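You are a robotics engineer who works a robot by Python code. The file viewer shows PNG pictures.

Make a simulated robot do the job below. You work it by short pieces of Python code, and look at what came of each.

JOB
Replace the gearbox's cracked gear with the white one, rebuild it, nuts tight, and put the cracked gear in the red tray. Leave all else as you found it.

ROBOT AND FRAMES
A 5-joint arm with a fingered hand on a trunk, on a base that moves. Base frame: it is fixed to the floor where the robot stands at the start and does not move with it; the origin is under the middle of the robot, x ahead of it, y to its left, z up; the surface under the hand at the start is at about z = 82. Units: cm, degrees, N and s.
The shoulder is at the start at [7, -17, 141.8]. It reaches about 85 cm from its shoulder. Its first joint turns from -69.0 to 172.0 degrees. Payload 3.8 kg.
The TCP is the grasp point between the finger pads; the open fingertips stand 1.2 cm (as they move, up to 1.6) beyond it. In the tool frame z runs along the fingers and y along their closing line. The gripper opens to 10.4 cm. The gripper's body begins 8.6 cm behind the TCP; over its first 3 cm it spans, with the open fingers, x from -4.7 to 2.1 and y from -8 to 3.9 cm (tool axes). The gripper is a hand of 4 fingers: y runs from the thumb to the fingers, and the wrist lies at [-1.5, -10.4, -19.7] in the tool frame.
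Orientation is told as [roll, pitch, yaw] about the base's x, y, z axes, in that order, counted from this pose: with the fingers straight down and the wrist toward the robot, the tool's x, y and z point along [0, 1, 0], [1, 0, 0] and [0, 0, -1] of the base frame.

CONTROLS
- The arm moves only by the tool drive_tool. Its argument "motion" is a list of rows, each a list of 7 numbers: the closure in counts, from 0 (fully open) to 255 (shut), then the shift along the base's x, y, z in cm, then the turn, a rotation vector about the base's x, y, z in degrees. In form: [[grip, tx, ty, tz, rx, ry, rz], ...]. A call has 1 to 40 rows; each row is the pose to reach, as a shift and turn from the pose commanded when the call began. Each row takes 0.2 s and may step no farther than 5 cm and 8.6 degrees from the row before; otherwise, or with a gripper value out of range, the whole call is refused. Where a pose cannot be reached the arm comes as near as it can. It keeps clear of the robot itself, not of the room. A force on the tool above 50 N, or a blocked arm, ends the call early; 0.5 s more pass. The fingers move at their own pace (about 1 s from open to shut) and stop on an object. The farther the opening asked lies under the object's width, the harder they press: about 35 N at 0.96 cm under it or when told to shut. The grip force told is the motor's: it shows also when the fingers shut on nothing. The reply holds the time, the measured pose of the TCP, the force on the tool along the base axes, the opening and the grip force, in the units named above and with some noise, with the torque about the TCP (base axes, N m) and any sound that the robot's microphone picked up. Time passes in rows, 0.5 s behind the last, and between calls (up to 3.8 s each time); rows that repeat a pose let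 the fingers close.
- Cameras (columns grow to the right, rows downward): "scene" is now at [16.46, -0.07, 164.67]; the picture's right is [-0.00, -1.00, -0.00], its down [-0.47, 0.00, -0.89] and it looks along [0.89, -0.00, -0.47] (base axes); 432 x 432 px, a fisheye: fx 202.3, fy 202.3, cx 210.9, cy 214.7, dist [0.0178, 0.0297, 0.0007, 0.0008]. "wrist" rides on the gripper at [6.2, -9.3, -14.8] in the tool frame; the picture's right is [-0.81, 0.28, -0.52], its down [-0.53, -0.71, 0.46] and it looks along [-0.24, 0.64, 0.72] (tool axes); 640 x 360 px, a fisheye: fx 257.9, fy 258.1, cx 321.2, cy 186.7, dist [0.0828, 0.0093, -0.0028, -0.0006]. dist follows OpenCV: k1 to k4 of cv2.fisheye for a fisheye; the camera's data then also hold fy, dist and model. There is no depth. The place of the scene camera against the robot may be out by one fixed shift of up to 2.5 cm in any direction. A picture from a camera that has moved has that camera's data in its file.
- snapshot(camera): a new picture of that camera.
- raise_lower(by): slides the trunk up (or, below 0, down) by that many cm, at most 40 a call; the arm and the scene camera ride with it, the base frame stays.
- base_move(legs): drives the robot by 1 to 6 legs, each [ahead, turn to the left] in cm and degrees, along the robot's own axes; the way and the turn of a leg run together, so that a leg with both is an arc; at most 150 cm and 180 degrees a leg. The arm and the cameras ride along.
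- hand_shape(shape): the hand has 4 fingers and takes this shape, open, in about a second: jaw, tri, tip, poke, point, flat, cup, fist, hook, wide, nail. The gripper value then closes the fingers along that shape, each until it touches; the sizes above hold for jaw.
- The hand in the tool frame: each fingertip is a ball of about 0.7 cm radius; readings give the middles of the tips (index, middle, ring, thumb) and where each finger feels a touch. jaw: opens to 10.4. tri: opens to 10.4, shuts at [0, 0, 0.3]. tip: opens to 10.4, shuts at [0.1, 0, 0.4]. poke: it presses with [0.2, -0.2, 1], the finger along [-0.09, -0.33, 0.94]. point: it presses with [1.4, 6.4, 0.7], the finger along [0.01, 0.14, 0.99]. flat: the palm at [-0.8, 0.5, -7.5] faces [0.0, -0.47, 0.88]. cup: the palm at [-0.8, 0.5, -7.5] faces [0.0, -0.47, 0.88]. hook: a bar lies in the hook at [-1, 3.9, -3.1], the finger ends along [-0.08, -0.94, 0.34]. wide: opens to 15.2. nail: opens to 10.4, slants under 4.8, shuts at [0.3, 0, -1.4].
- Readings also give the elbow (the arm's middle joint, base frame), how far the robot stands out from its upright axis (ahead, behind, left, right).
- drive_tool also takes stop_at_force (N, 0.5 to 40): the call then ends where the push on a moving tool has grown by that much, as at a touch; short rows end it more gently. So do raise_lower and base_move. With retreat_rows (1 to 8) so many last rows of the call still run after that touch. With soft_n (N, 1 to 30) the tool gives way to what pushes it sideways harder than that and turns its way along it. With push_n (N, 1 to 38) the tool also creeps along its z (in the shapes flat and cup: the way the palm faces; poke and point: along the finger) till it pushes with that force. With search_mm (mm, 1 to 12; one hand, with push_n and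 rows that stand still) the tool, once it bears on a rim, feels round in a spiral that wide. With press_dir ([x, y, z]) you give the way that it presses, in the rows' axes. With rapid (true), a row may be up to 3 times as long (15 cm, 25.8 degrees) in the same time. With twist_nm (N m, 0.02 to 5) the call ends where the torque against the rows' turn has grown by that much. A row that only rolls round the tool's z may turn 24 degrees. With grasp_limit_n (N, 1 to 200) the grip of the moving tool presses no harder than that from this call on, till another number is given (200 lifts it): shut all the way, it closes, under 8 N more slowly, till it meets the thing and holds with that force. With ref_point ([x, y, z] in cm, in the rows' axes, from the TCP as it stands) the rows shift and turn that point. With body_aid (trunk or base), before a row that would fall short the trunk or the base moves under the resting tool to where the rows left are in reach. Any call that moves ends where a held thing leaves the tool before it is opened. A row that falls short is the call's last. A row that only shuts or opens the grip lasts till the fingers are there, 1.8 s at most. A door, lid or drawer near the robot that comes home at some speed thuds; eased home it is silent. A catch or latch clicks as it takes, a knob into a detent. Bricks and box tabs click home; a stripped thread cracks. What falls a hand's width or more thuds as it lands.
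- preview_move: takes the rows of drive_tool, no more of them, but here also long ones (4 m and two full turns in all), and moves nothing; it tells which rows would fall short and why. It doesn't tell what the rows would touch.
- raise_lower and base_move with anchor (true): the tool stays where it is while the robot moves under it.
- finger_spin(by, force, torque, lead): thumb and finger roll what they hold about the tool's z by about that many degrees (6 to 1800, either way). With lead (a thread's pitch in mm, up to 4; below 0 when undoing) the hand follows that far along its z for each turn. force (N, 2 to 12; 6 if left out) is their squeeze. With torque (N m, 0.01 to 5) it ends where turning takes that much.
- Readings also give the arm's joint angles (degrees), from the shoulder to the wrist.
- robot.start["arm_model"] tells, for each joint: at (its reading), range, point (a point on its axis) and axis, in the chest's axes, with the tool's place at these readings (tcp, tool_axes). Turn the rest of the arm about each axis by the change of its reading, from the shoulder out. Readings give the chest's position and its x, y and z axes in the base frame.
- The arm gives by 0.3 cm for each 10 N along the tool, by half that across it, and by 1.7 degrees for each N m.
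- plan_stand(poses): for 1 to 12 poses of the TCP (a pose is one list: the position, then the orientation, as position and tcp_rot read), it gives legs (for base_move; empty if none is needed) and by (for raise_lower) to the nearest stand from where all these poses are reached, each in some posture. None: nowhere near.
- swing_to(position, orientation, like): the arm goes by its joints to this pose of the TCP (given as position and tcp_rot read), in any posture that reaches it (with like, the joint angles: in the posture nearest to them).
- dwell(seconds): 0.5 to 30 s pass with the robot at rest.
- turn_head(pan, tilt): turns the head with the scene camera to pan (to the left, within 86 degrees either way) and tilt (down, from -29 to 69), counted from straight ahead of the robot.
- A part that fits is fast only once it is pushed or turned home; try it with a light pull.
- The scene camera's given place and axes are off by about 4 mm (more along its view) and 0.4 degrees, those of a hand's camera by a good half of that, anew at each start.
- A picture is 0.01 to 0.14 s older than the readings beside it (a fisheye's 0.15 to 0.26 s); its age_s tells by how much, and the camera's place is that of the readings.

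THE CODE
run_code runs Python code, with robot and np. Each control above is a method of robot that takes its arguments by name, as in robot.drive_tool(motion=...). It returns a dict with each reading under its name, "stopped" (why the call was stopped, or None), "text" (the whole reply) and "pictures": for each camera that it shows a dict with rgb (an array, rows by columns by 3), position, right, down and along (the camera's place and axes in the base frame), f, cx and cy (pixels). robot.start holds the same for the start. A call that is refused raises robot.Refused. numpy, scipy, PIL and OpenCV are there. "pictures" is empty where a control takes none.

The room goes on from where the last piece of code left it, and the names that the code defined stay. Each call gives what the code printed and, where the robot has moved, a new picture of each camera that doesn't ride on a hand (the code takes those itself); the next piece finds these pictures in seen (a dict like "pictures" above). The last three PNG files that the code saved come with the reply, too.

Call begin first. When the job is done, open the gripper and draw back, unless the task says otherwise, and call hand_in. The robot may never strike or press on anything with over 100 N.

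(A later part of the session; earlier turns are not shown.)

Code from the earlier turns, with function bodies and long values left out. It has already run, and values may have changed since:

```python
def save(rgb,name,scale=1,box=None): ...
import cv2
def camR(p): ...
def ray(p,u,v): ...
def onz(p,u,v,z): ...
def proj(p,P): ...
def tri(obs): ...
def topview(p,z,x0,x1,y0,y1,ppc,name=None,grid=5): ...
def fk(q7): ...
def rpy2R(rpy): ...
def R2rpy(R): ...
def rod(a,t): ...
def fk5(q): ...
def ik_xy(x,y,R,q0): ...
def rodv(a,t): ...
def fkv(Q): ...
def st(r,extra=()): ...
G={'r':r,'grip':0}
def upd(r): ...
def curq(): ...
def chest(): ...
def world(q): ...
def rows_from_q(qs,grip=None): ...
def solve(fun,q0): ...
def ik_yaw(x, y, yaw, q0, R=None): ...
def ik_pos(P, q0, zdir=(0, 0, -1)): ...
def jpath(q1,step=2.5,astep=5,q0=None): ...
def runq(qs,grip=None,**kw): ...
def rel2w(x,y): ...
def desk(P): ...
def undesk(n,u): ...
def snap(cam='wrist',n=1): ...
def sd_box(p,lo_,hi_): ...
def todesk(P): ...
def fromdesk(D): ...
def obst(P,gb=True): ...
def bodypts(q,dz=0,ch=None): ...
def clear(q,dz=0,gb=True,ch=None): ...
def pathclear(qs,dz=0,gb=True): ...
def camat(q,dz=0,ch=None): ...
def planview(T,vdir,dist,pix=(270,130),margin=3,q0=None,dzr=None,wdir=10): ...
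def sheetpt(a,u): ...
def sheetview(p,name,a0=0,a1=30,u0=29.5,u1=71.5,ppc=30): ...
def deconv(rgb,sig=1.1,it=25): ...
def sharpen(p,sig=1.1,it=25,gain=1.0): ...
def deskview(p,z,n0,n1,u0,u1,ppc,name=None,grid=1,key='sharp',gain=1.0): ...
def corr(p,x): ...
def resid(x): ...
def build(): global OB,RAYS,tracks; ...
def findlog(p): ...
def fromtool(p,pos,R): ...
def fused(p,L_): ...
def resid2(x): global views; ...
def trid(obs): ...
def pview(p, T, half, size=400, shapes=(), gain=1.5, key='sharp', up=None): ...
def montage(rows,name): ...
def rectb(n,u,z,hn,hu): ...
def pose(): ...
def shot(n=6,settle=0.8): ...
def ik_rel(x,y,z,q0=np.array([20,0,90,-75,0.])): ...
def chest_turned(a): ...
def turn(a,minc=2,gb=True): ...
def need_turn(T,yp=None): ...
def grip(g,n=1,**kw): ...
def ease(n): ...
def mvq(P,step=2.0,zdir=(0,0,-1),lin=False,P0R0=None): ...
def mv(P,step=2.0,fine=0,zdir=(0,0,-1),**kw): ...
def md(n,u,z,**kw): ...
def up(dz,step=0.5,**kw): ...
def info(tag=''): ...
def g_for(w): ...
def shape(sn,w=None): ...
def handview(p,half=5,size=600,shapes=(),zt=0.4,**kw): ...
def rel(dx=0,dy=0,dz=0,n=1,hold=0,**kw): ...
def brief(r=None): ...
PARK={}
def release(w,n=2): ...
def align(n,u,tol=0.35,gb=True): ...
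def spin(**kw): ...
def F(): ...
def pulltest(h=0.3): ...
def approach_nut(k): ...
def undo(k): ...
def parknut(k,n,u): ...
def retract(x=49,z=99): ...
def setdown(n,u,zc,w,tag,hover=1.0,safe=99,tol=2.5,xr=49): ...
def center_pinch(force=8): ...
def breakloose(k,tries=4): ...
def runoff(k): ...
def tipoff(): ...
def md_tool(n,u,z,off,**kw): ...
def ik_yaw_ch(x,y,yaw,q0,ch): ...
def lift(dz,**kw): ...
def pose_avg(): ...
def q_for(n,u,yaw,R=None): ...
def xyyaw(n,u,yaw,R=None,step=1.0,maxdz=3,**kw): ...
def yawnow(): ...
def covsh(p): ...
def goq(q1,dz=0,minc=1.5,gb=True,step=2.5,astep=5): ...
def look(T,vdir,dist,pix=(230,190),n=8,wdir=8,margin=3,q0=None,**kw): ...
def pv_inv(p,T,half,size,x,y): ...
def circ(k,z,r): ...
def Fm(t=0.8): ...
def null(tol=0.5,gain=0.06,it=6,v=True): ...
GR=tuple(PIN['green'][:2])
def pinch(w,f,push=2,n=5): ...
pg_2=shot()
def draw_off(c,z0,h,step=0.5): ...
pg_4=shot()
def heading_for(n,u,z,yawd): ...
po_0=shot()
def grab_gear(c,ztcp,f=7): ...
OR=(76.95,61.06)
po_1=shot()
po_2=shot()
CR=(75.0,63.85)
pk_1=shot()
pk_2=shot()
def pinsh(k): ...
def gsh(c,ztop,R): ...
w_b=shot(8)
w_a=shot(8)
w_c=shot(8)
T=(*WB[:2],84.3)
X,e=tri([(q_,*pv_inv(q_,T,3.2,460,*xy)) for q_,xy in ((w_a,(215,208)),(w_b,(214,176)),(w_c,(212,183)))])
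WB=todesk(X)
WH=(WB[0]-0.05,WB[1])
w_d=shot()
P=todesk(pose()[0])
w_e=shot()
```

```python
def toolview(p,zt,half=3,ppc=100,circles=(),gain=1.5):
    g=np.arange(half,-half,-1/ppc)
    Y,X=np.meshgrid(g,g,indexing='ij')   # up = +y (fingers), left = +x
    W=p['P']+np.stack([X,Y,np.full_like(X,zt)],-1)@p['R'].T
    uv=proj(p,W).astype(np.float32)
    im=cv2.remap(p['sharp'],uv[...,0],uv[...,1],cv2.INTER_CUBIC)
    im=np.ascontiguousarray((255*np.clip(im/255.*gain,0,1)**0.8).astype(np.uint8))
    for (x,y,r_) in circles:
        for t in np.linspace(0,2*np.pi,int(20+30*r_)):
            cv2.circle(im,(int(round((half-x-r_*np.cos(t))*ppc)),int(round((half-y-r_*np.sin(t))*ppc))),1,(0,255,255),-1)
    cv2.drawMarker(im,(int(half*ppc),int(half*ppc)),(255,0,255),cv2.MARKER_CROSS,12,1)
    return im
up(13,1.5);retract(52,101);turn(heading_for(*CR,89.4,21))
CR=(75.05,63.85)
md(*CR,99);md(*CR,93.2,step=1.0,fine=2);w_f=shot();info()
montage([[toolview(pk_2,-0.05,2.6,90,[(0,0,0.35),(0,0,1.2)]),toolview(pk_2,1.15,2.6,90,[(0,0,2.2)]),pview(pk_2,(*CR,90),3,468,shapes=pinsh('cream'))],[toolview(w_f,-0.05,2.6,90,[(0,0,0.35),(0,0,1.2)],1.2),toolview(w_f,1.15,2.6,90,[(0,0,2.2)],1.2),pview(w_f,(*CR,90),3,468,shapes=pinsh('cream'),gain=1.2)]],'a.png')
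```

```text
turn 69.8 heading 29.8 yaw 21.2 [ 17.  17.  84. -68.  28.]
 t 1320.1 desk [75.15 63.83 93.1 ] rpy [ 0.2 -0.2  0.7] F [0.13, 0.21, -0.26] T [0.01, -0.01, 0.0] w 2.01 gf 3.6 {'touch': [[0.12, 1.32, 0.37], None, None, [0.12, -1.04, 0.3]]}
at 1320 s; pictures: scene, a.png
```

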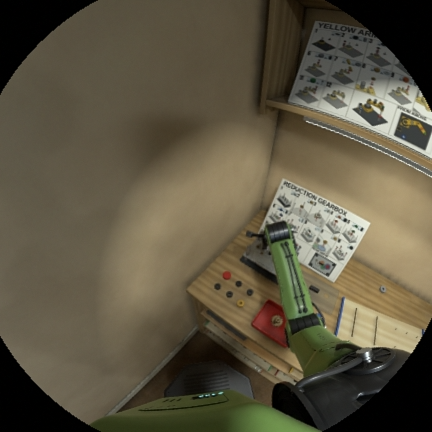

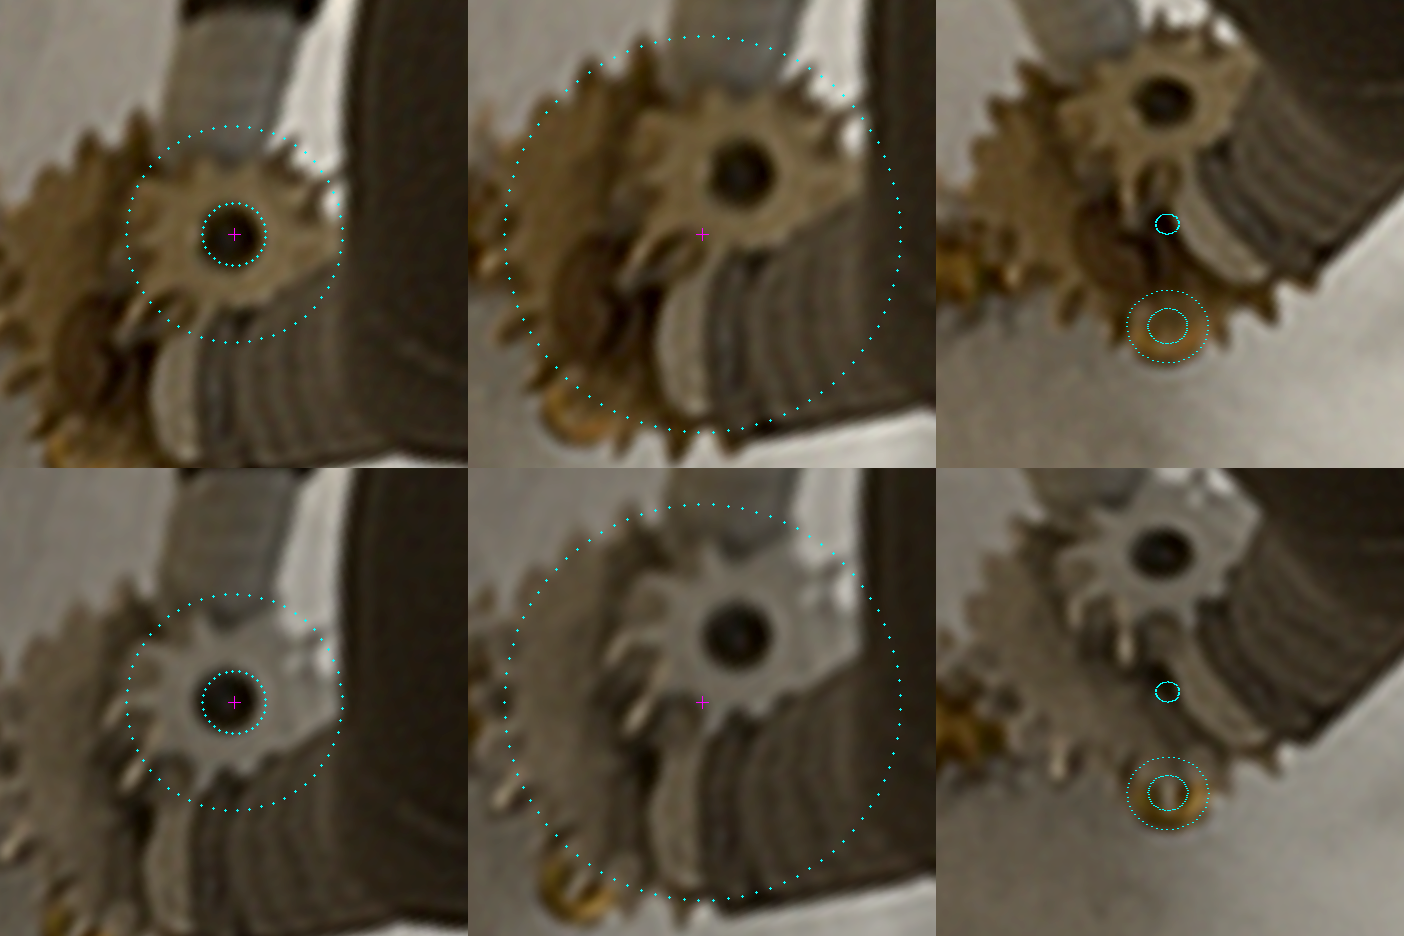

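```python
def descend(c,z1,step=0.08,seg=0.5,f=1.6,v=True):
    z=todesk(pose()[0])[2]
    while z>z1+0.02:
        z=max(z1,z-seg);PR=pose();r=runq(mvq(fromdesk([c[0],c[1],z]),step,lin=True,P0R0=PR),stop_at_force=f)
        if r['stopped']: upd(robot.dwell(seconds=0.6));brief();return False
        if v: brief()
    return True
CRT=(75.1,63.81)
md(*CRT,92.5,step=0.3,fine=2);brief()
ok=descend(CRT,90.6)
w_g=shot();brief()
montage([[pview(w_g,(75.5,64.5,89.5),4,800,gain=1.6,shapes=pinsh('cream'))]],'a.png')
```

```text
[75.15 63.81 92.53] F [-0.3, 0.4, -0.1] T [0.0, -0.01, 0.03] w 1.98 gf 3.3 [[0.08, 1.32, 0.4], None, None, [-0.02, -1.0, 0.29]] {}
[75.14 63.88 92.06] F [-0.1, -0.6, -0.1] T [0.0, -0.01, -0.05] w 2.03 gf 3.5 [[0.13, 1.27, 0.42], None, None, [0.06, -0.99, 0.32]] {}
STOPPED: stopped in row 3: the force on the tool changed by as much as was asked; the commanded pose now lies on the row's line, as far along as the tool got
[75.14 63.8  92.  ] F [-0.4, 0.22, 0.44] T [-0.03, 0.03, -0.03] w 2.0 gf 3.1 [[0.18, 1.33, 0.34], None, None, [0.08, -1.13, 0.46]] {}
[75.13 63.8  92.  ] F [-0.87, -0.03, 0.14] T [0.0, 0.0, -0.01] w 2.0 gf 2.8 [[0.14, 1.29, 0.3], None, None, [0.06, -1.1, 0.47]] {}
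at 1327 s; pictures: scene, a.png
```

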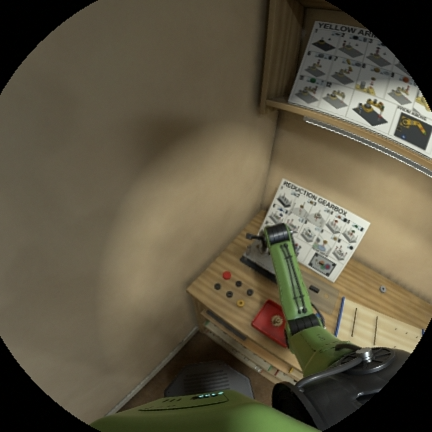

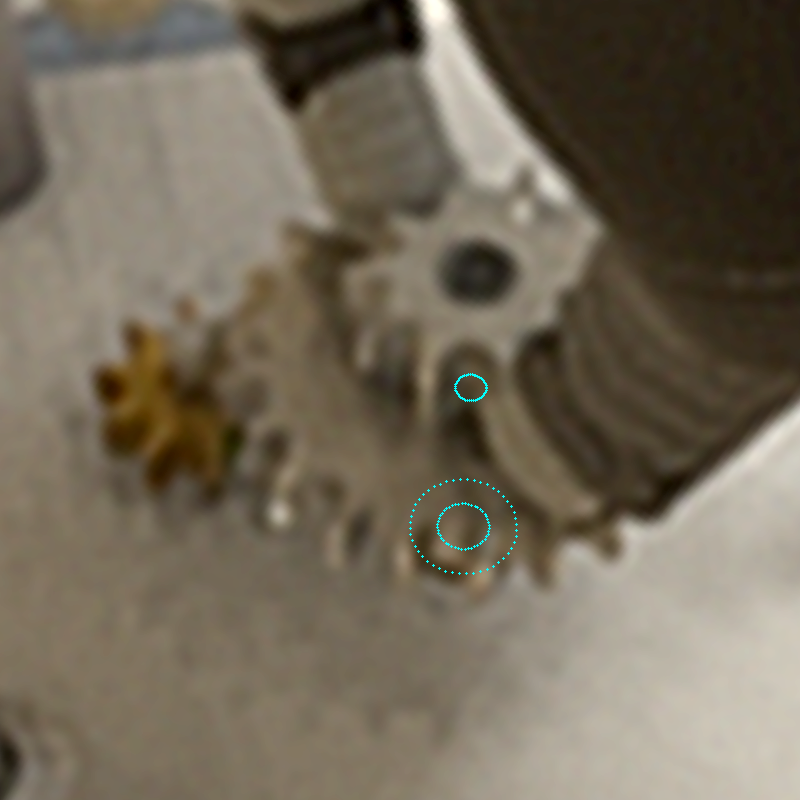

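```python
def feel_down(z1,dz=0.15,fz=1.2,gain=0.07,maxit=40):
    "step down, yielding to side forces; stop when the mean upward force stays over fz"
    hits=0
    for i in range(maxit):
        f=Fm(0.7);fh=chest()[1].T@f;P=todesk(pose()[0]);print('  ',P.round(2),fh.round(2),G['r']['grip_width'])
        d=np.clip(fh[:2]*gain,-0.08,0.08)*(np.hypot(*fh[:2])>0.45)
        if f[2]>fz:
            hits+=1
            if hits>=2 or not d.any(): return False
            rel(d[0],d[1],0,hold=1);continue
        hits=0
        if P[2]<z1+0.04: return True
        rel(d[0],d[1],-min(dz,P[2]-z1),n=2,stop_at_force=4)
ok=feel_down(90.6,0.2);print(ok)
w_g=shot();brief()
montage([[pview(w_g,(75.5,64.5,89.5),4,800,gain=1.6,shapes=pinsh('cream'))]],'a.png')
```

```text
[75.13 63.8  92.  ] [-0.42  0.38 -0.09] 2.0
   [75.1  63.79 91.81] [-0.4   0.52 -0.47] 2.01
   [75.13 63.72 91.62] [-0.44 -0.13 -0.39] 2.02
   [75.07 63.76 91.47] [-0.66  0.39  0.22] 1.95
   [75.   63.85 91.23] [ 0.23 -0.14 -0.15] 1.87
   [75.   63.82 90.95] [-0.27  0.2  -0.1 ] 1.87
   [75.01 63.76 90.84] [ 0.2  0.2 -0. ] 1.77
   [75.   63.73 90.66] [-0.11 -0.05 -0.29] 1.77
   [75.08 63.77 90.56] [ 0.04 -0.09 -0.37] 1.78
True
[75.08 63.77 90.56] F [-0.04, 0.11, -0.08] T [0.01, 0.04, -0.01] w 1.78 gf 6.8 [[0.09, 1.25, 0.42], None, None, [0.02, -1.18, 0.26]] {}
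at 1341 s; pictures: scene, a.png
```

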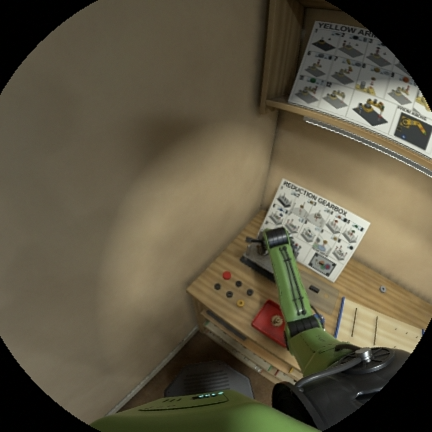

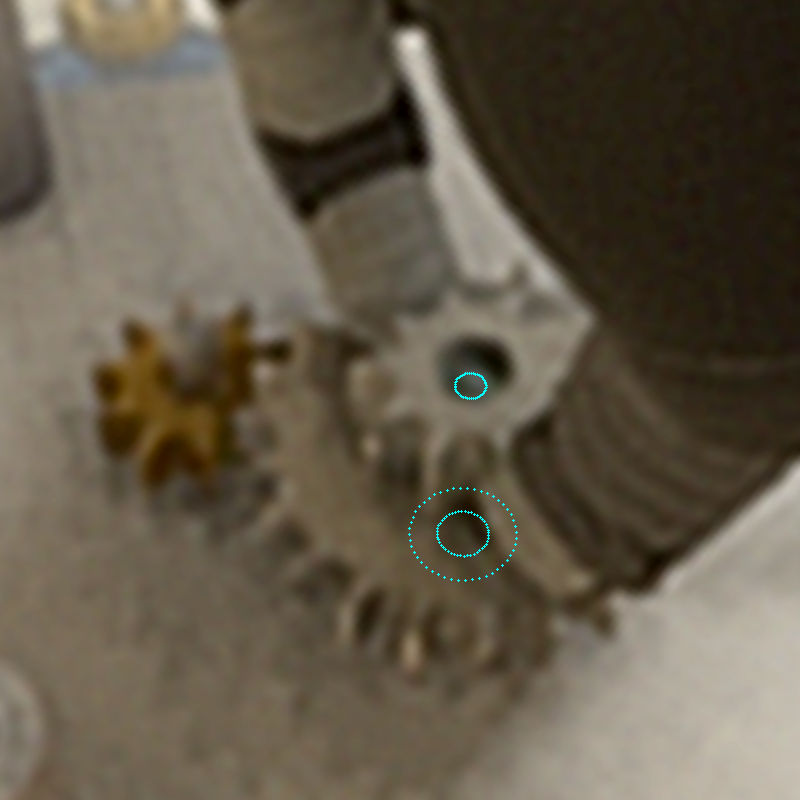

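```python
ok=feel_down(89.0,0.15);print(ok)
w_h=shot();brief()
montage([[pview(q_,(75.5,64.5,89),3.5,700,gain=1.8) for q_ in (pk_1,w_h)]],'a.png')
```

```text
[75.08 63.77 90.56] [ 0.29 -0.04  0.04] 1.99
   [74.93 63.74 90.42] [ 0.67 -0.93 -0.13] 2.04
   [75.05 63.67 90.29] [0.34 0.11 0.01] 2.03
   [75.1  63.78 90.11] [ 0.07  0.19 -0.16] 2.03
   [75.03 63.87 90.  ] [ 0.29  0.09 -0.18] 2.03
   [75.05 63.78 89.81] [ 0.17 -0.19  0.29] 2.03
   [75.11 63.77 89.68] [ 0.24  0.22 -0.28] 1.94
   [75.13 63.77 89.55] [-0.42  0.33 -0.06] 1.86
   [75.04 63.75 89.37] [-0.19  0.23 -0.01] 1.85
   [75.04 63.75 89.33] [-0.09 -0.    1.66] 1.85
False
[75.02 63.74 89.33] F [-0.07, 0.16, 2.02] T [0.0, 0.02, 0.02] w 1.84 gf 7.0 [[-0.04, 1.29, 0.45], None, None, [0.01, -0.97, 0.29]] {}
at 1355 s; pictures: scene, a.png
```

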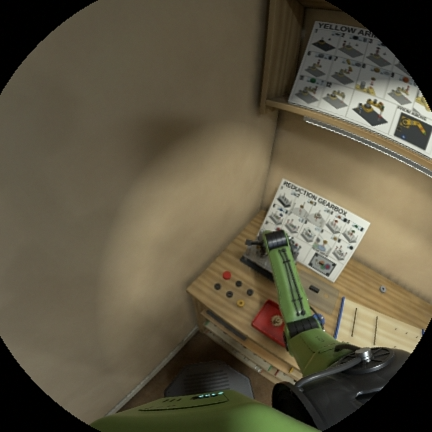

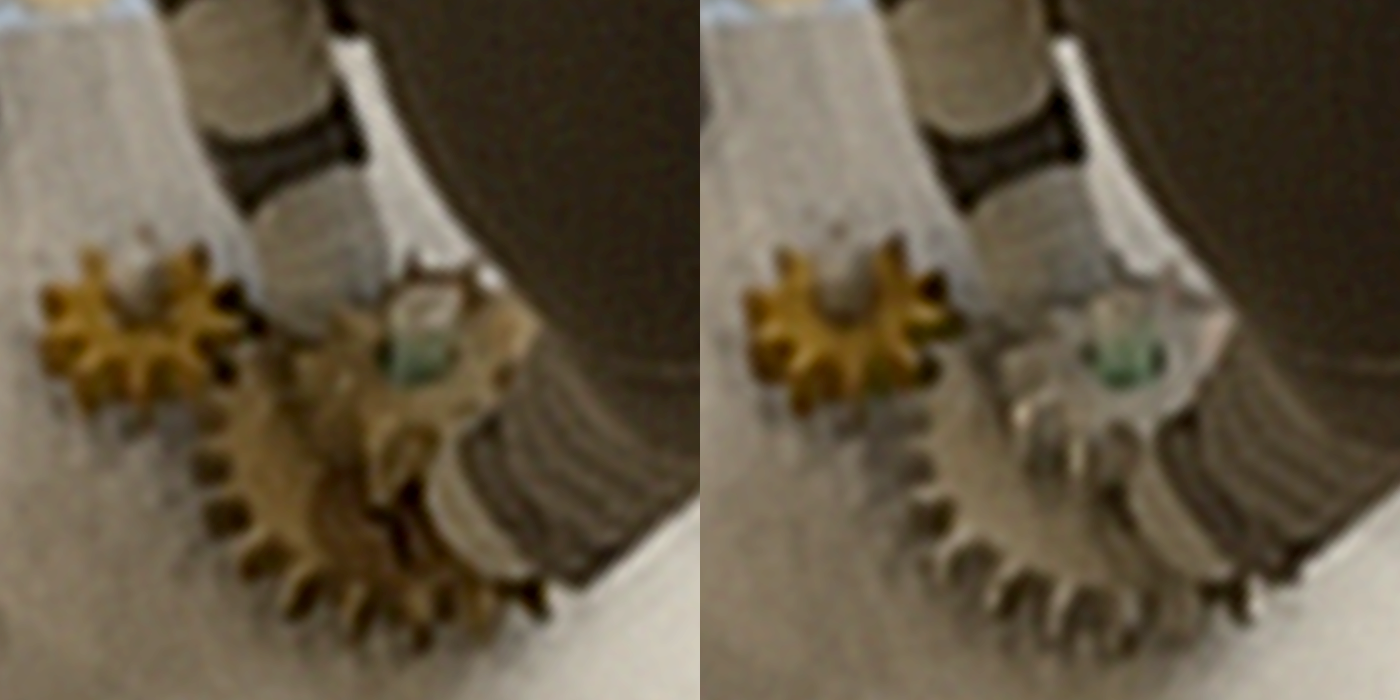

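```python
rel(dz=0.15,hold=1);release(2.9);brief()
md(75.05,63.8,92,step=0.5);md(75.05,63.8,95);w_i=shot()
md(75.05,63.8,100);retract(52,101)
def goto_park(tag,zlook,dn=0):
    c=PARK[tag]['c'];align(*c,tol=1.5);md(c[0],c[1],97);md(c[0]+dn,c[1],zlook,fine=1);return shot()
q_o=goto_park('orange',88)
c=PARK['orange']['c']
montage([[pview(w_i,(*CR,89),4,600,gain=1.4,shapes=[circ('cream',88.15,2.2),circ('cream',89.3,1.2)]),pview(q_o,(*c,83.3),3,600,gain=1.6,shapes=[(*c,84.05,0.35),(*c,82.85,2.4)])]],'a.png')
```

```text
[75.08 63.77 89.42] F [-0.11, -0.03, -0.1] T [-0.06, 0.01, 0.0] w 2.94 gf 0.0 None {}
heading [26.07, 34.33, -21.0] left 0.11
at 1375 s; pictures: scene, a.png
```

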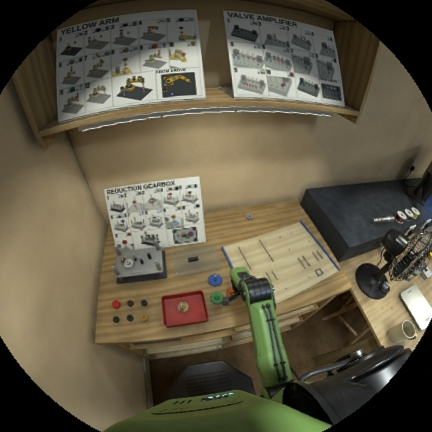

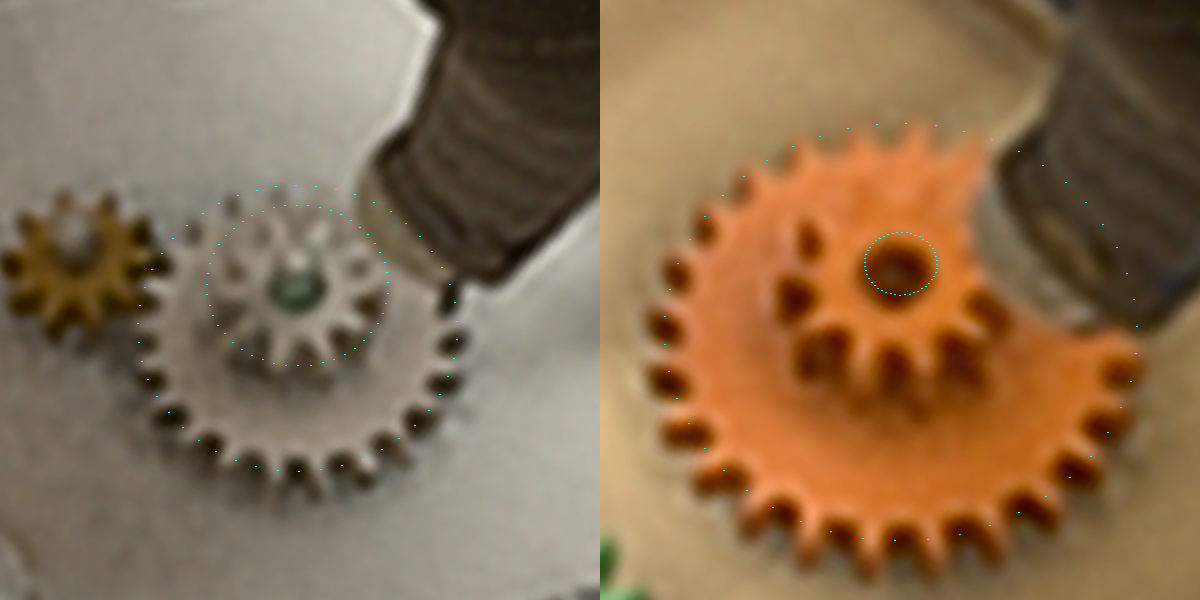

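```python
def bore_at(p,T,half,size,xy,z):
    return todesk(onz(p,*pv_inv(p,T,half,size,*xy),z))
def grab2(c,ztop,f=7,w=2.9):
    grip(g_for(w));md(c[0],c[1],ztop+1.0,step=0.6,fine=2,stop_at_force=3)
    r=md(c[0],c[1],ztop+0.25,step=0.15,fine=1,stop_at_force=2.5)
    for i in range(6):
        f_=Fm(0.6)
        if f_[2]>0.7 or G['r'].get('touch'): break
        rel(dz=-0.08,hold=1)
    brief();z=pose()[0][2]
    if f_[2]>1.2: rel(dz=0.06,hold=1)
    grip(g_for(1.0),4,grasp_limit_n=f);upd(robot.dwell(seconds=0.6));brief();print(G['r']['fingertips'])
    t=G['r'].get('touch');return bool(t and t[0] and t[3] and t[0][2]<0.8 and t[3][2]<0.8)
b=bore_at(q_o,(*c,83.3),3,600,(294,271),84.0);print(b)
ok=grab2((b[0]-0.03,b[1]),84.05);print(ok)
if ok:
    P=todesk(pose()[0]);ok=draw_off(P[:2],P[2],1.0)
if ok:
    up(15.5,1.5);retract(52,101);turn(heading_for(*OR,90.3,20))
    ORT=(77.03,61.0);md(*ORT,99);md(*ORT,94,step=1.0,fine=2);q_o2=shot();info()
    montage([[toolview(po_2,0,2.6,90,[(0,0,0.35),(0,0,1.2)]),toolview(po_2,1.15,2.6,90,[(0,0,2.4)]),pview(po_2,(*OR,91),3,468,shapes=pinsh('orange'))],[toolview(q_o2,0,2.6,90,[(0,0,0.35),(0,0,1.2)]),toolview(q_o2,1.15,2.6,90,[(0,0,2.4)]),pview(q_o2,(*OR,91),3,468,shapes=pinsh('orange'))]],'a.png')
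```

```text
[57.43782432 24.25974871 84.        ]
[57.41 24.27 83.95] F [-0.17, 0.43, 2.13] T [-0.01, -0.06, 0.01] w 3.0 gf 0.1 [[0.22, 2.32, 1.2], None, None, None] {}
[57.38 24.26 83.98] F [0.16, -0.08, 2.8] T [0.0, 0.0, -0.02] w 2.02 gf 6.9 [[0.17, 1.16, 0.49], None, None, [0.09, -1.41, 0.58]] {}
[[0.08, 1.53, 0.29], [-0.91, -0.21, -5.91], [-2.47, -0.49, -6.5], [-0.01, -1.67, 0.27]]
True
[57.43 24.28 85.09] F [-0.2, -0.4, -0.4] T [-0.02, 0.0, -0.01] w 1.66 gf 3.5 [[0.17, 1.12, 0.4], None, None, [-0.05, -1.21, 0.27]] {}
turn 45.7 heading 24.7 yaw 20.4 [ 20.  14.  82. -68.  23.]
 t 1408.8 desk [77.06 61.14 93.97] rpy [-0.   0.1  0.3] F [-0.33, 0.3, -0.1] T [0.02, -0.02, 0.02] w 1.65 gf 2.8 {'touch': [[0.06, 1.12, 0.41], None, None, [0.03, -1.07, 0.22]]}
at 1409 s; pictures: scene, a.png
```

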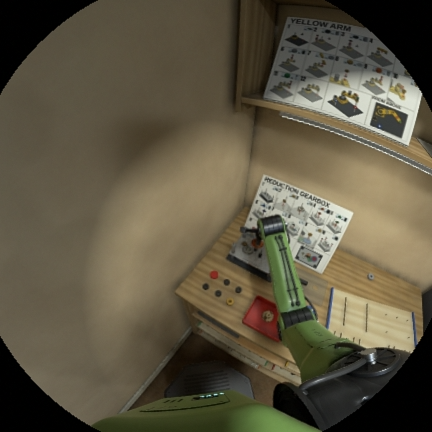

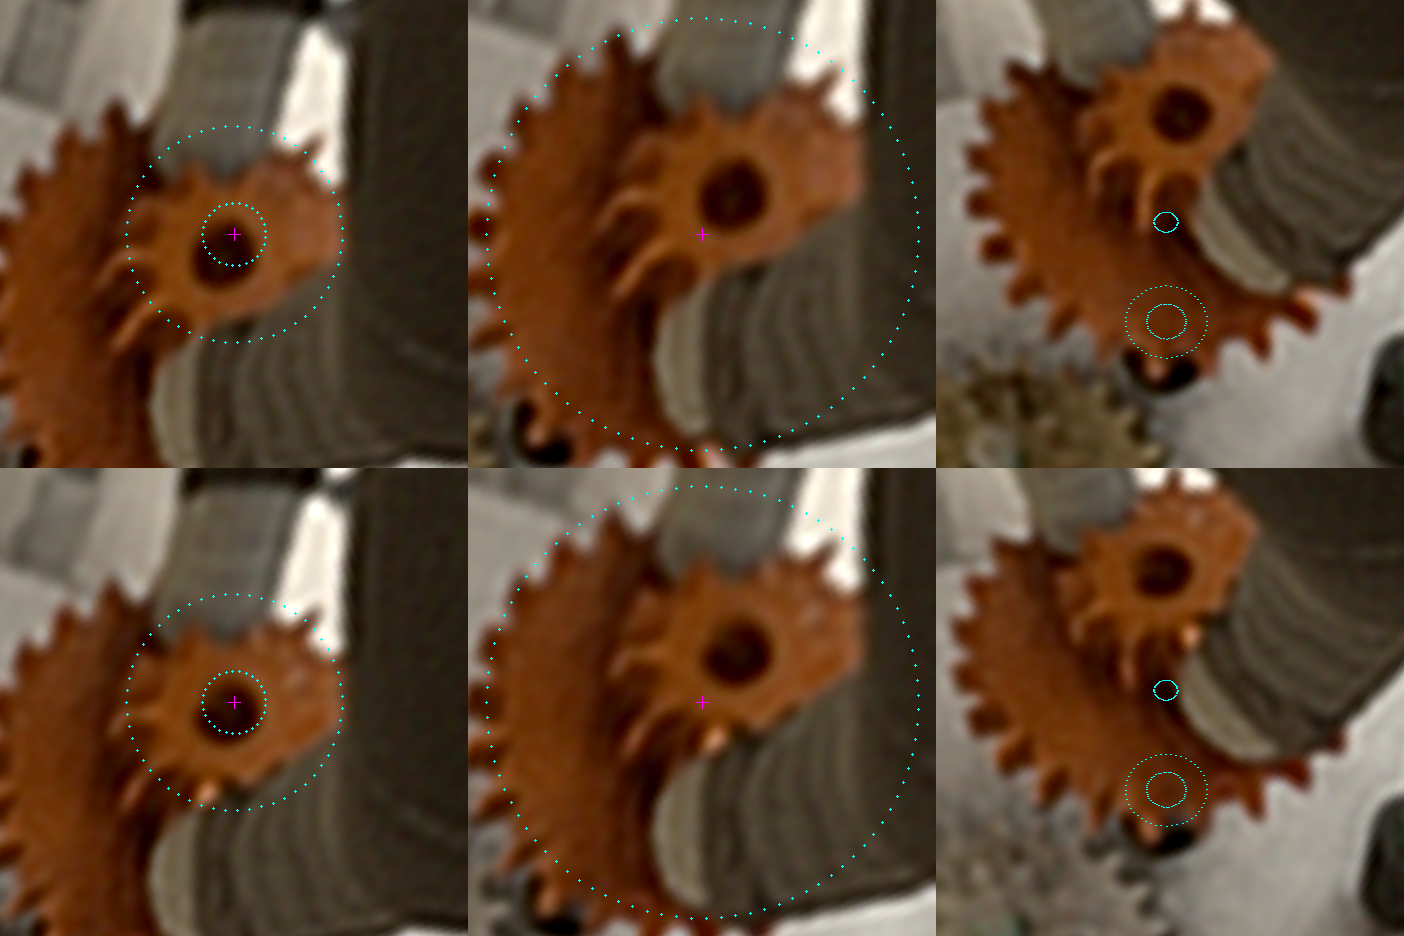

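```python
md(*ORT,93.35,step=0.3,fine=2)
ok=feel_down(90.0,0.18);print(ok)
q_o3=shot();brief()
montage([[pview(q_,(76.3,62,90),3.8,700,gain=1.8) for q_ in (po_1,q_o3)]],'a.png')
```

```text
[77.02 60.98 93.38] [ 0.21  0.18 -0.24] 1.65
   [77.02 61.03 93.23] [-0.16  0.05 -0.32] 1.65
   [77.08 61.05 93.03] [-0.16  0.1  -0.08] 1.65
   [77.13 61.06 92.88] [ 0.51 -0.04 -0.22] 1.65
   [77.09 61.03 92.74] [-0.33 -0.1  -0.25] 1.65
   [77.14 61.05 92.53] [-0.07  0.06 -0.1 ] 1.65
   [77.15 61.04 92.39] [-0.11 -0.07  0.11] 1.65
   [77.08 61.01 92.12] [ 0.37  0.16 -0.07] 1.65
   [77.08 61.02 91.92] [0.09 0.01 0.3 ] 1.65
   [77.07 61.09 91.68] [-0.15 -0.23 -0.08] 1.65
   [77.1  61.06 91.64] [ 0.24  0.06 -0.11] 1.65
   [77.06 61.02 91.49] [ 0.09  0.23 -0.19] 1.65
   [77.1  61.12 91.24] [ 0.19 -0.61  0.36] 1.65
   [77.14 61.02 91.06] [-0.81 -0.65  1.52] 2.06
   [77.14 61.02 91.05] [-0.46 -0.46  1.05] 2.19
   [77.06 60.95 91.1 ] [ 0.09 -0.04  4.21] 1.83
False
[77.05 60.94 91.1 ] F [0.2, 0.26, 4.28] T [0.04, 0.01, -0.04] w 1.83 gf 6.5 [[0.06, 1.3, 0.59], None, None, [0.12, -1.28, 0.53]] {}
at 1435 s; pictures: scene, a.png
```

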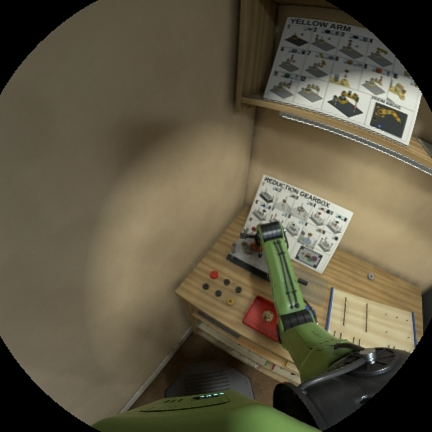

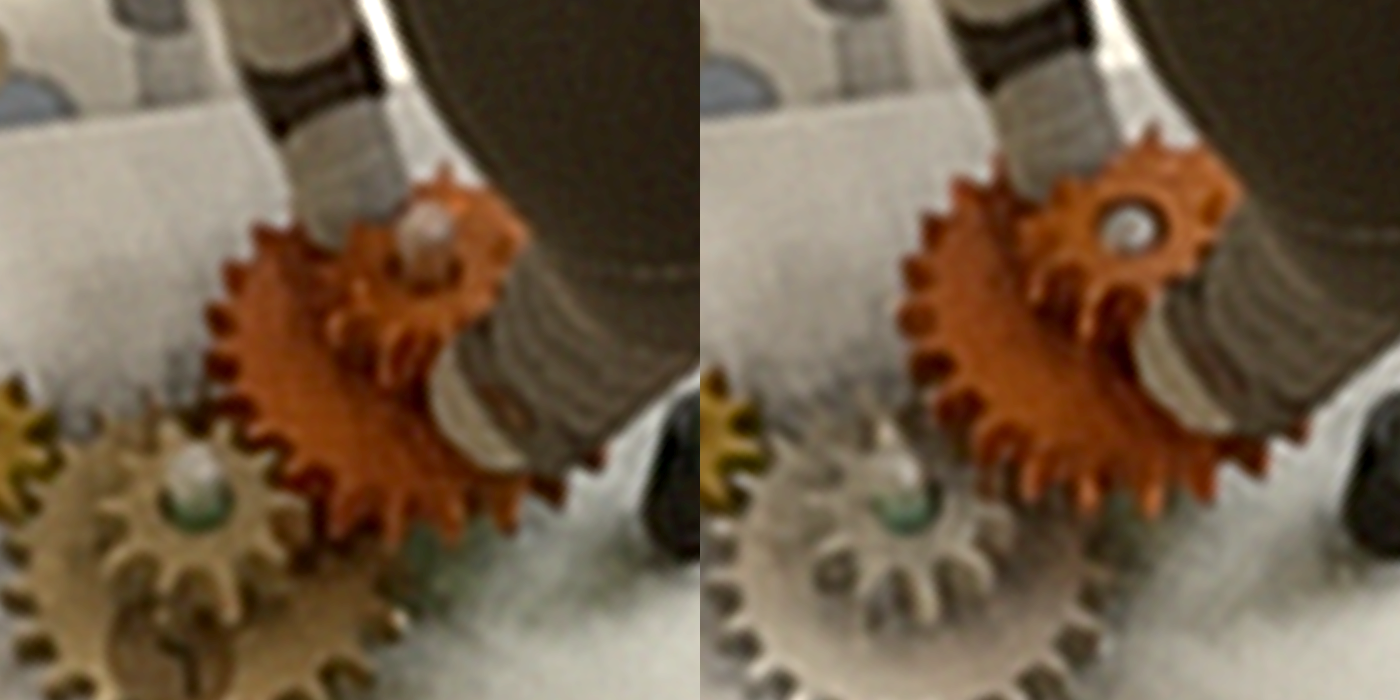

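```python
rel(dz=0.25,hold=2);print(Fm());brief()
r=spin(by=8,force=3)
q_o4=shot();brief()
montage([[pview(q_,(76.3,62,90),3.8,700,gain=1.8) for q_ in (po_1,q_o4)]],'a.png')
```

```text
[0.15 1.14 0.49]
[77.06 60.99 91.12] F [0.15, 1.14, 0.49] T [0.02, -0.01, -0.03] w 1.79 gf 7.2 [[0.03, 1.13, 0.33], None, None, [0.05, -1.23, 0.29]] {}
spin {'by': 8, 'force': 3} rolled 3.0 strokes 2 stop: it turns too hard, or the strokes slip, at about 0.01 N m z 91.1 w 2.59 gf 0.0 {}
[77.09 60.93 91.12] F [0.0, -0.2, 0.04] T [0.02, 0.03, 0.04] w 2.85 gf 0.1 None {}
at 1443 s; pictures: scene, a.png
```

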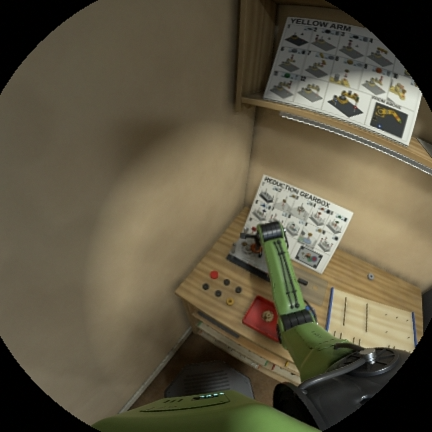

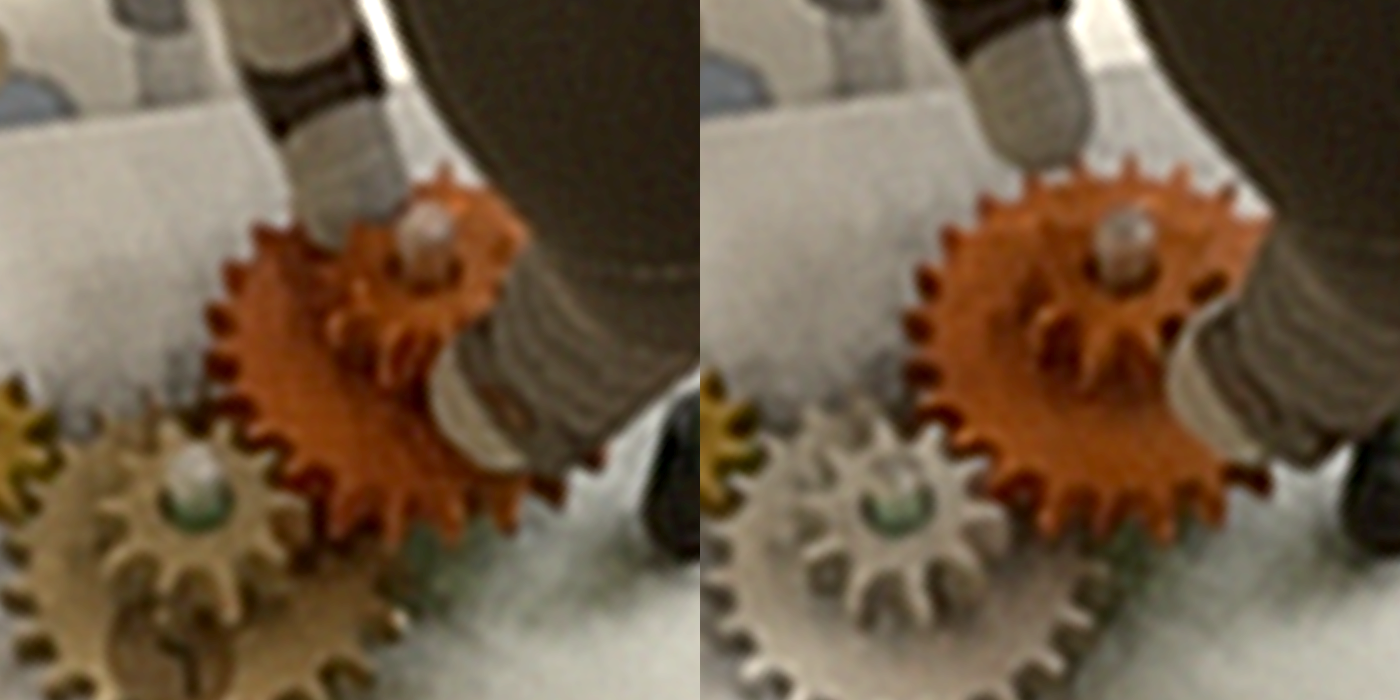

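```python
md(*ORT,93,step=0.5);md(*ORT,95.5);q_o5=shot()
md(*ORT,100);retract(52,101)
q_g=goto_park('green',88)
c=PARK['green']['c']
montage([[pview(po_0,(75.8,62.5,89.5),5,600,gain=1.5),pview(q_o5,(75.8,62.5,89.5),5,600,gain=1.5)],[pview(q_g,(*c,83.3),3,600,gain=1.6,shapes=[(*c,84.0,0.35),(*c,82.85,2.6)]),np.zeros((600,600,3),np.uint8)]],'a.png')
```

```text
heading [26.1, 34.27, -12.2] left -0.11
at 1459 s; pictures: scene, a.png
```

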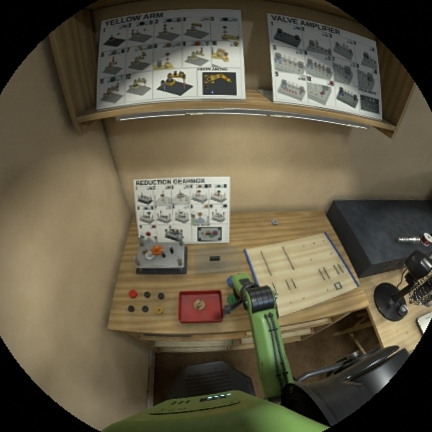

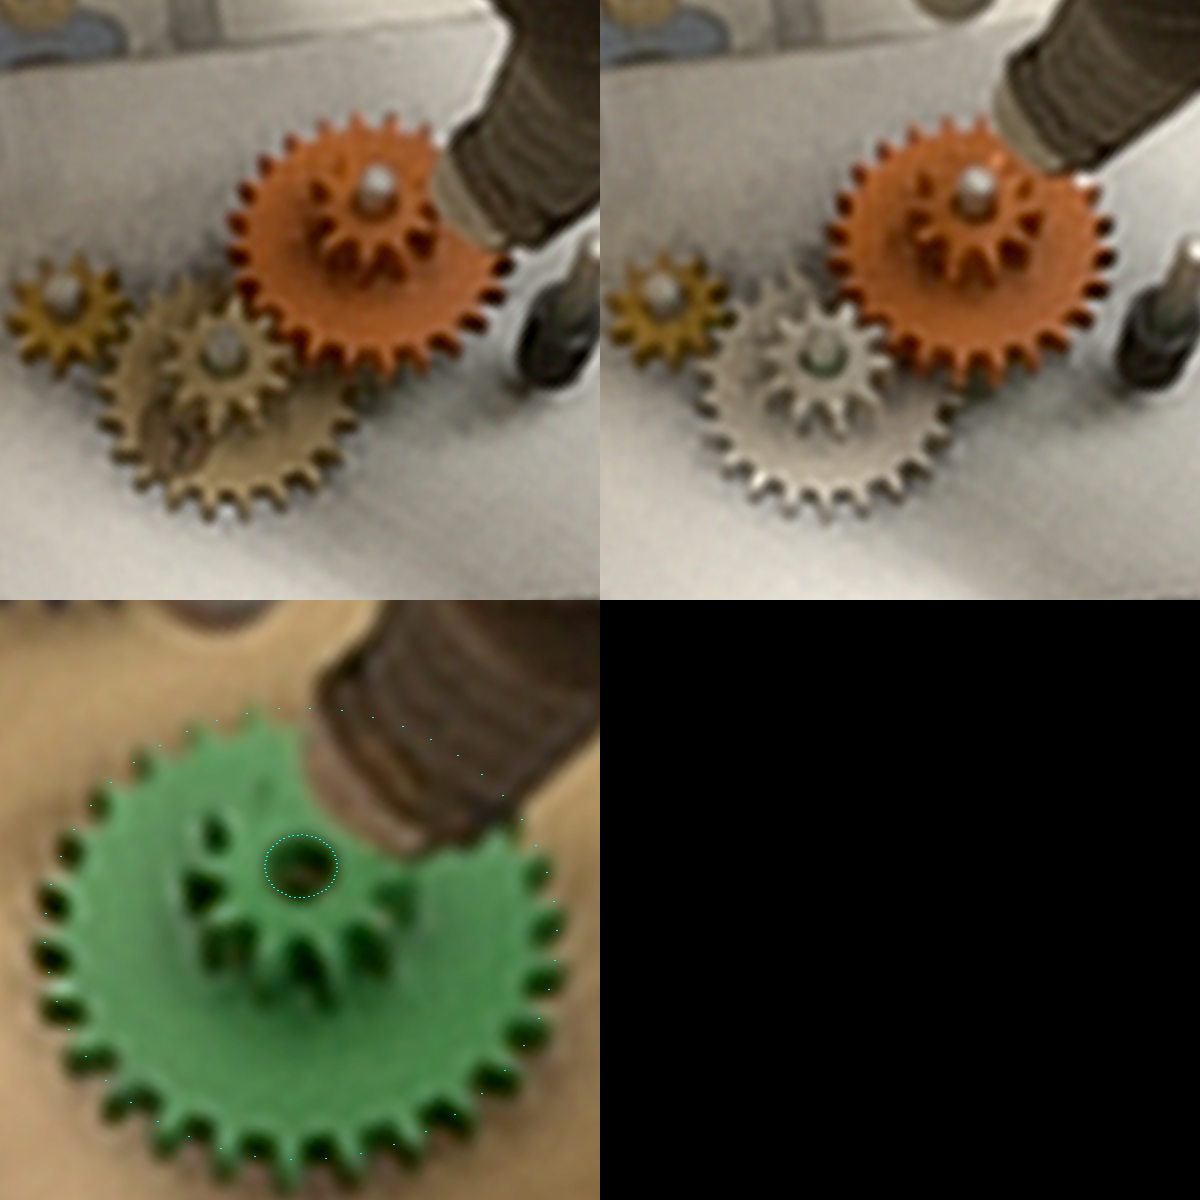

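```python
_spin=spin
def spin(**kw):
    r=_spin(**kw);G['grip']=g_for(max(r['grip_width'],0)+0.05);return r
b=bore_at(q_g,(*c,83.3),3,600,(302,268),84.0);print(b)
ok=grab2((b[0]-0.03,b[1]),84.1);print(ok)
if ok:
    P=todesk(pose()[0]);ok=draw_off(P[:2],P[2],1.0)
if ok:
    up(15.5,1.5);retract(52,101);align(*GR)
    GRT=(74.97,58.05);md(*GRT,99);md(*GRT,94.8,step=1.0,fine=2);q_g2=shot();info()
    montage([[toolview(q_,0.1,2.8,83,[(0,0,0.35),(0,0,1.2)]),toolview(q_,1.25,2.8,83,[(0,0,2.6)]),pview(q_,(*GR,92),3,465,shapes=pinsh('green'))] for q_ in (pg_4,q_g2)],'a.png')
```

```text
[57.01850392 30.53086309 84.        ]
[56.97 30.61 84.04] F [0.17, -0.11, 1.71] T [-0.02, -0.05, 0.02] w 2.99 gf 0.1 [[0.26, 2.21, 1.22], None, None, None] {}
[56.95 30.55 84.09] F [0.27, 0.03, 0.99] T [0.0, -0.01, 0.01] w 1.59 gf 6.7 [[0.08, 1.0, 0.44], None, None, [0.06, -1.27, 0.33]] {}
[[0.09, 1.43, 0.4], [-0.9, -0.25, -5.78], [-2.44, -0.49, -6.43], [0.1, -1.72, 0.3]]
True
[57.01 30.6  85.09] F [1.1, -0.1, 0.9] T [0.02, -0.04, 0.05] w 1.64 gf 7.1 [[0.06, 1.01, 0.39], None, None, [0.07, -1.33, 0.31]] {}
heading [26.23, 34.63, 10.3] left 0.15
 t 1491.8 desk [74.96 58.13 94.77] rpy [ 0.4 -0.1  9.7] F [-0.15, -0.07, -0.04] T [0.01, 0.01, 0.02] w 1.78 gf 6.8 {'touch': [[0.09, 1.13, 0.47], None, None, [0.14, -1.31, 0.27]]}
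at 1492 s; pictures: scene, a.png
```

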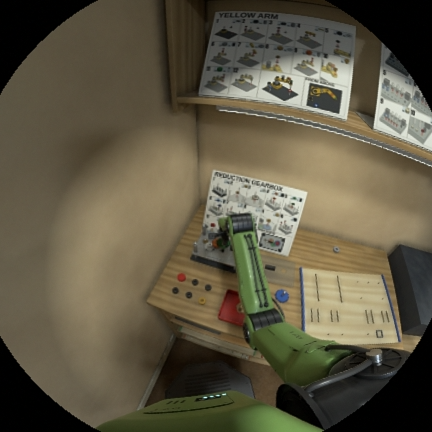

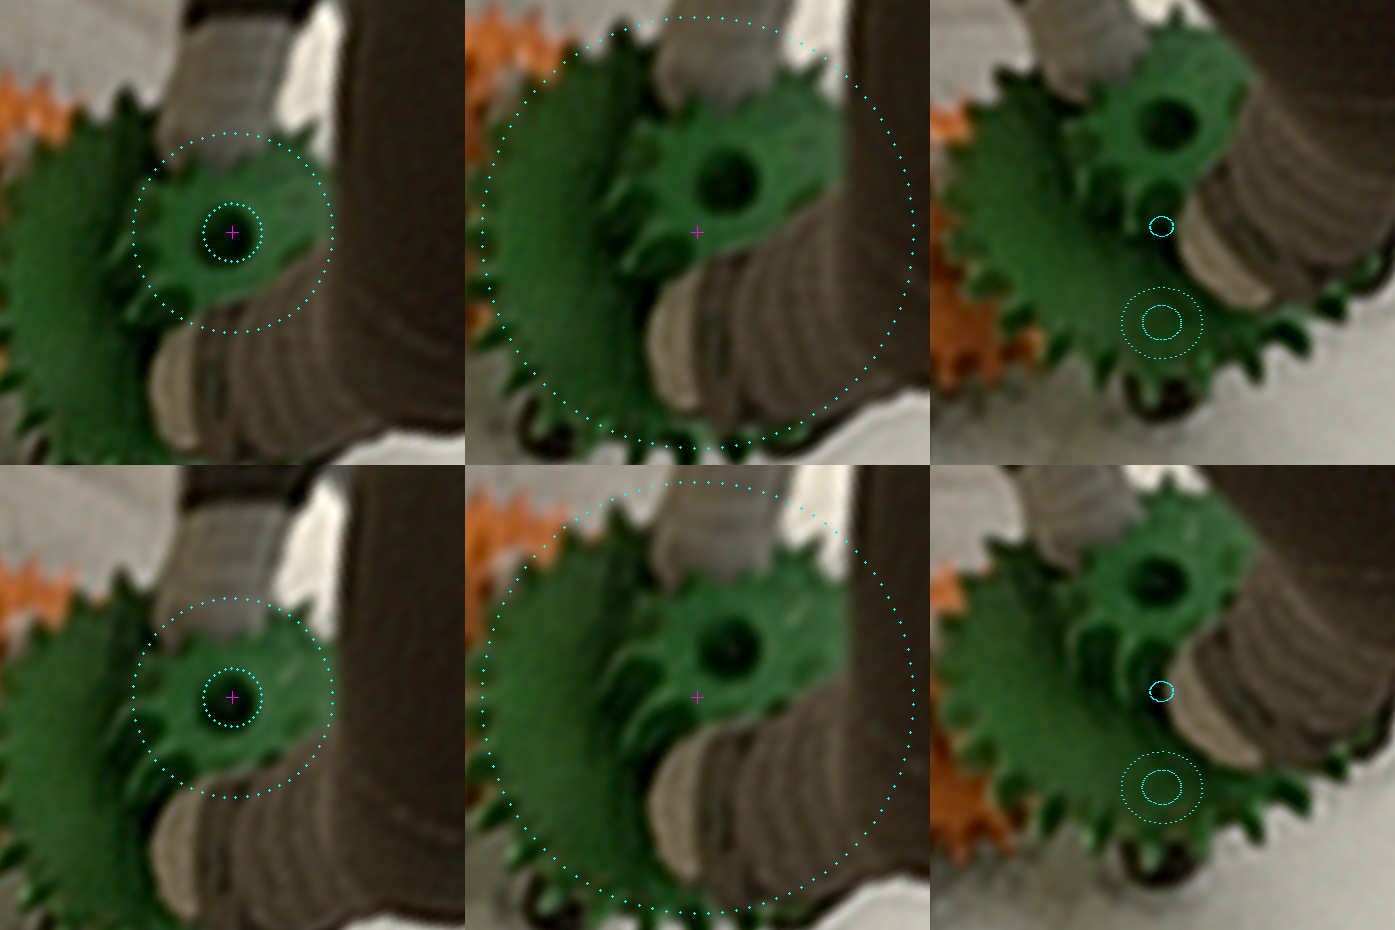

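```python
GRT=(75.0,58.05)
md(*GRT,94.3,step=0.3,fine=2)
ok=feel_down(91.0,0.18);print(ok)
q_g3=shot();brief()
montage([[pview(q_,(75.5,59,90.5),4,700,gain=1.8) for q_ in (pg_2,q_g3)]],'a.png')
```

```text
[74.93 58.09 94.22] [ 0.35  0.11 -0.26] 1.78
   [74.92 58.14 94.07] [ 0.24  0.1  -0.41] 1.78
   [75.02 58.08 93.97] [ 0.28 -0.24  0.  ] 1.78
   [74.99 58.11 93.74] [-0.    0.09  0.16] 1.79
   [75.04 58.08 93.6 ] [ 1.15 -0.44 -0.05] 1.81
   [75.05 58.07 93.34] [ 0.17  0.16 -0.01] 1.74
   [75.1  58.08 93.17] [ 0.17  0.26 -0.43] 1.67
   [75.   58.11 92.98] [ 0.57 -0.04  0.15] 1.65
   [75.02 58.09 92.85] [ 0.59 -0.1  -0.17] 1.77
   [75.07 58.08 92.67] [-0.08 -0.11 -0.18] 1.75
   [75.04 58.04 92.4 ] [0.22 0.   0.18] 1.75
   [75.08 58.06 92.34] [-0.34 -0.24  0.3 ] 1.76
   [75.13 58.08 92.15] [-0.54 -0.97  2.51] 1.81
   [75.13 58.08 92.15] [-0.54 -1.    2.75] 1.81
False
[75.13 58.08 92.15] F [-0.04, -0.73, 2.75] T [0.03, -0.04, -0.01] w 1.81 gf 6.8 [[0.25, 1.2, 0.57], None, None, [0.06, -1.29, 0.24]] {}
at 1515 s; pictures: scene, a.png
```

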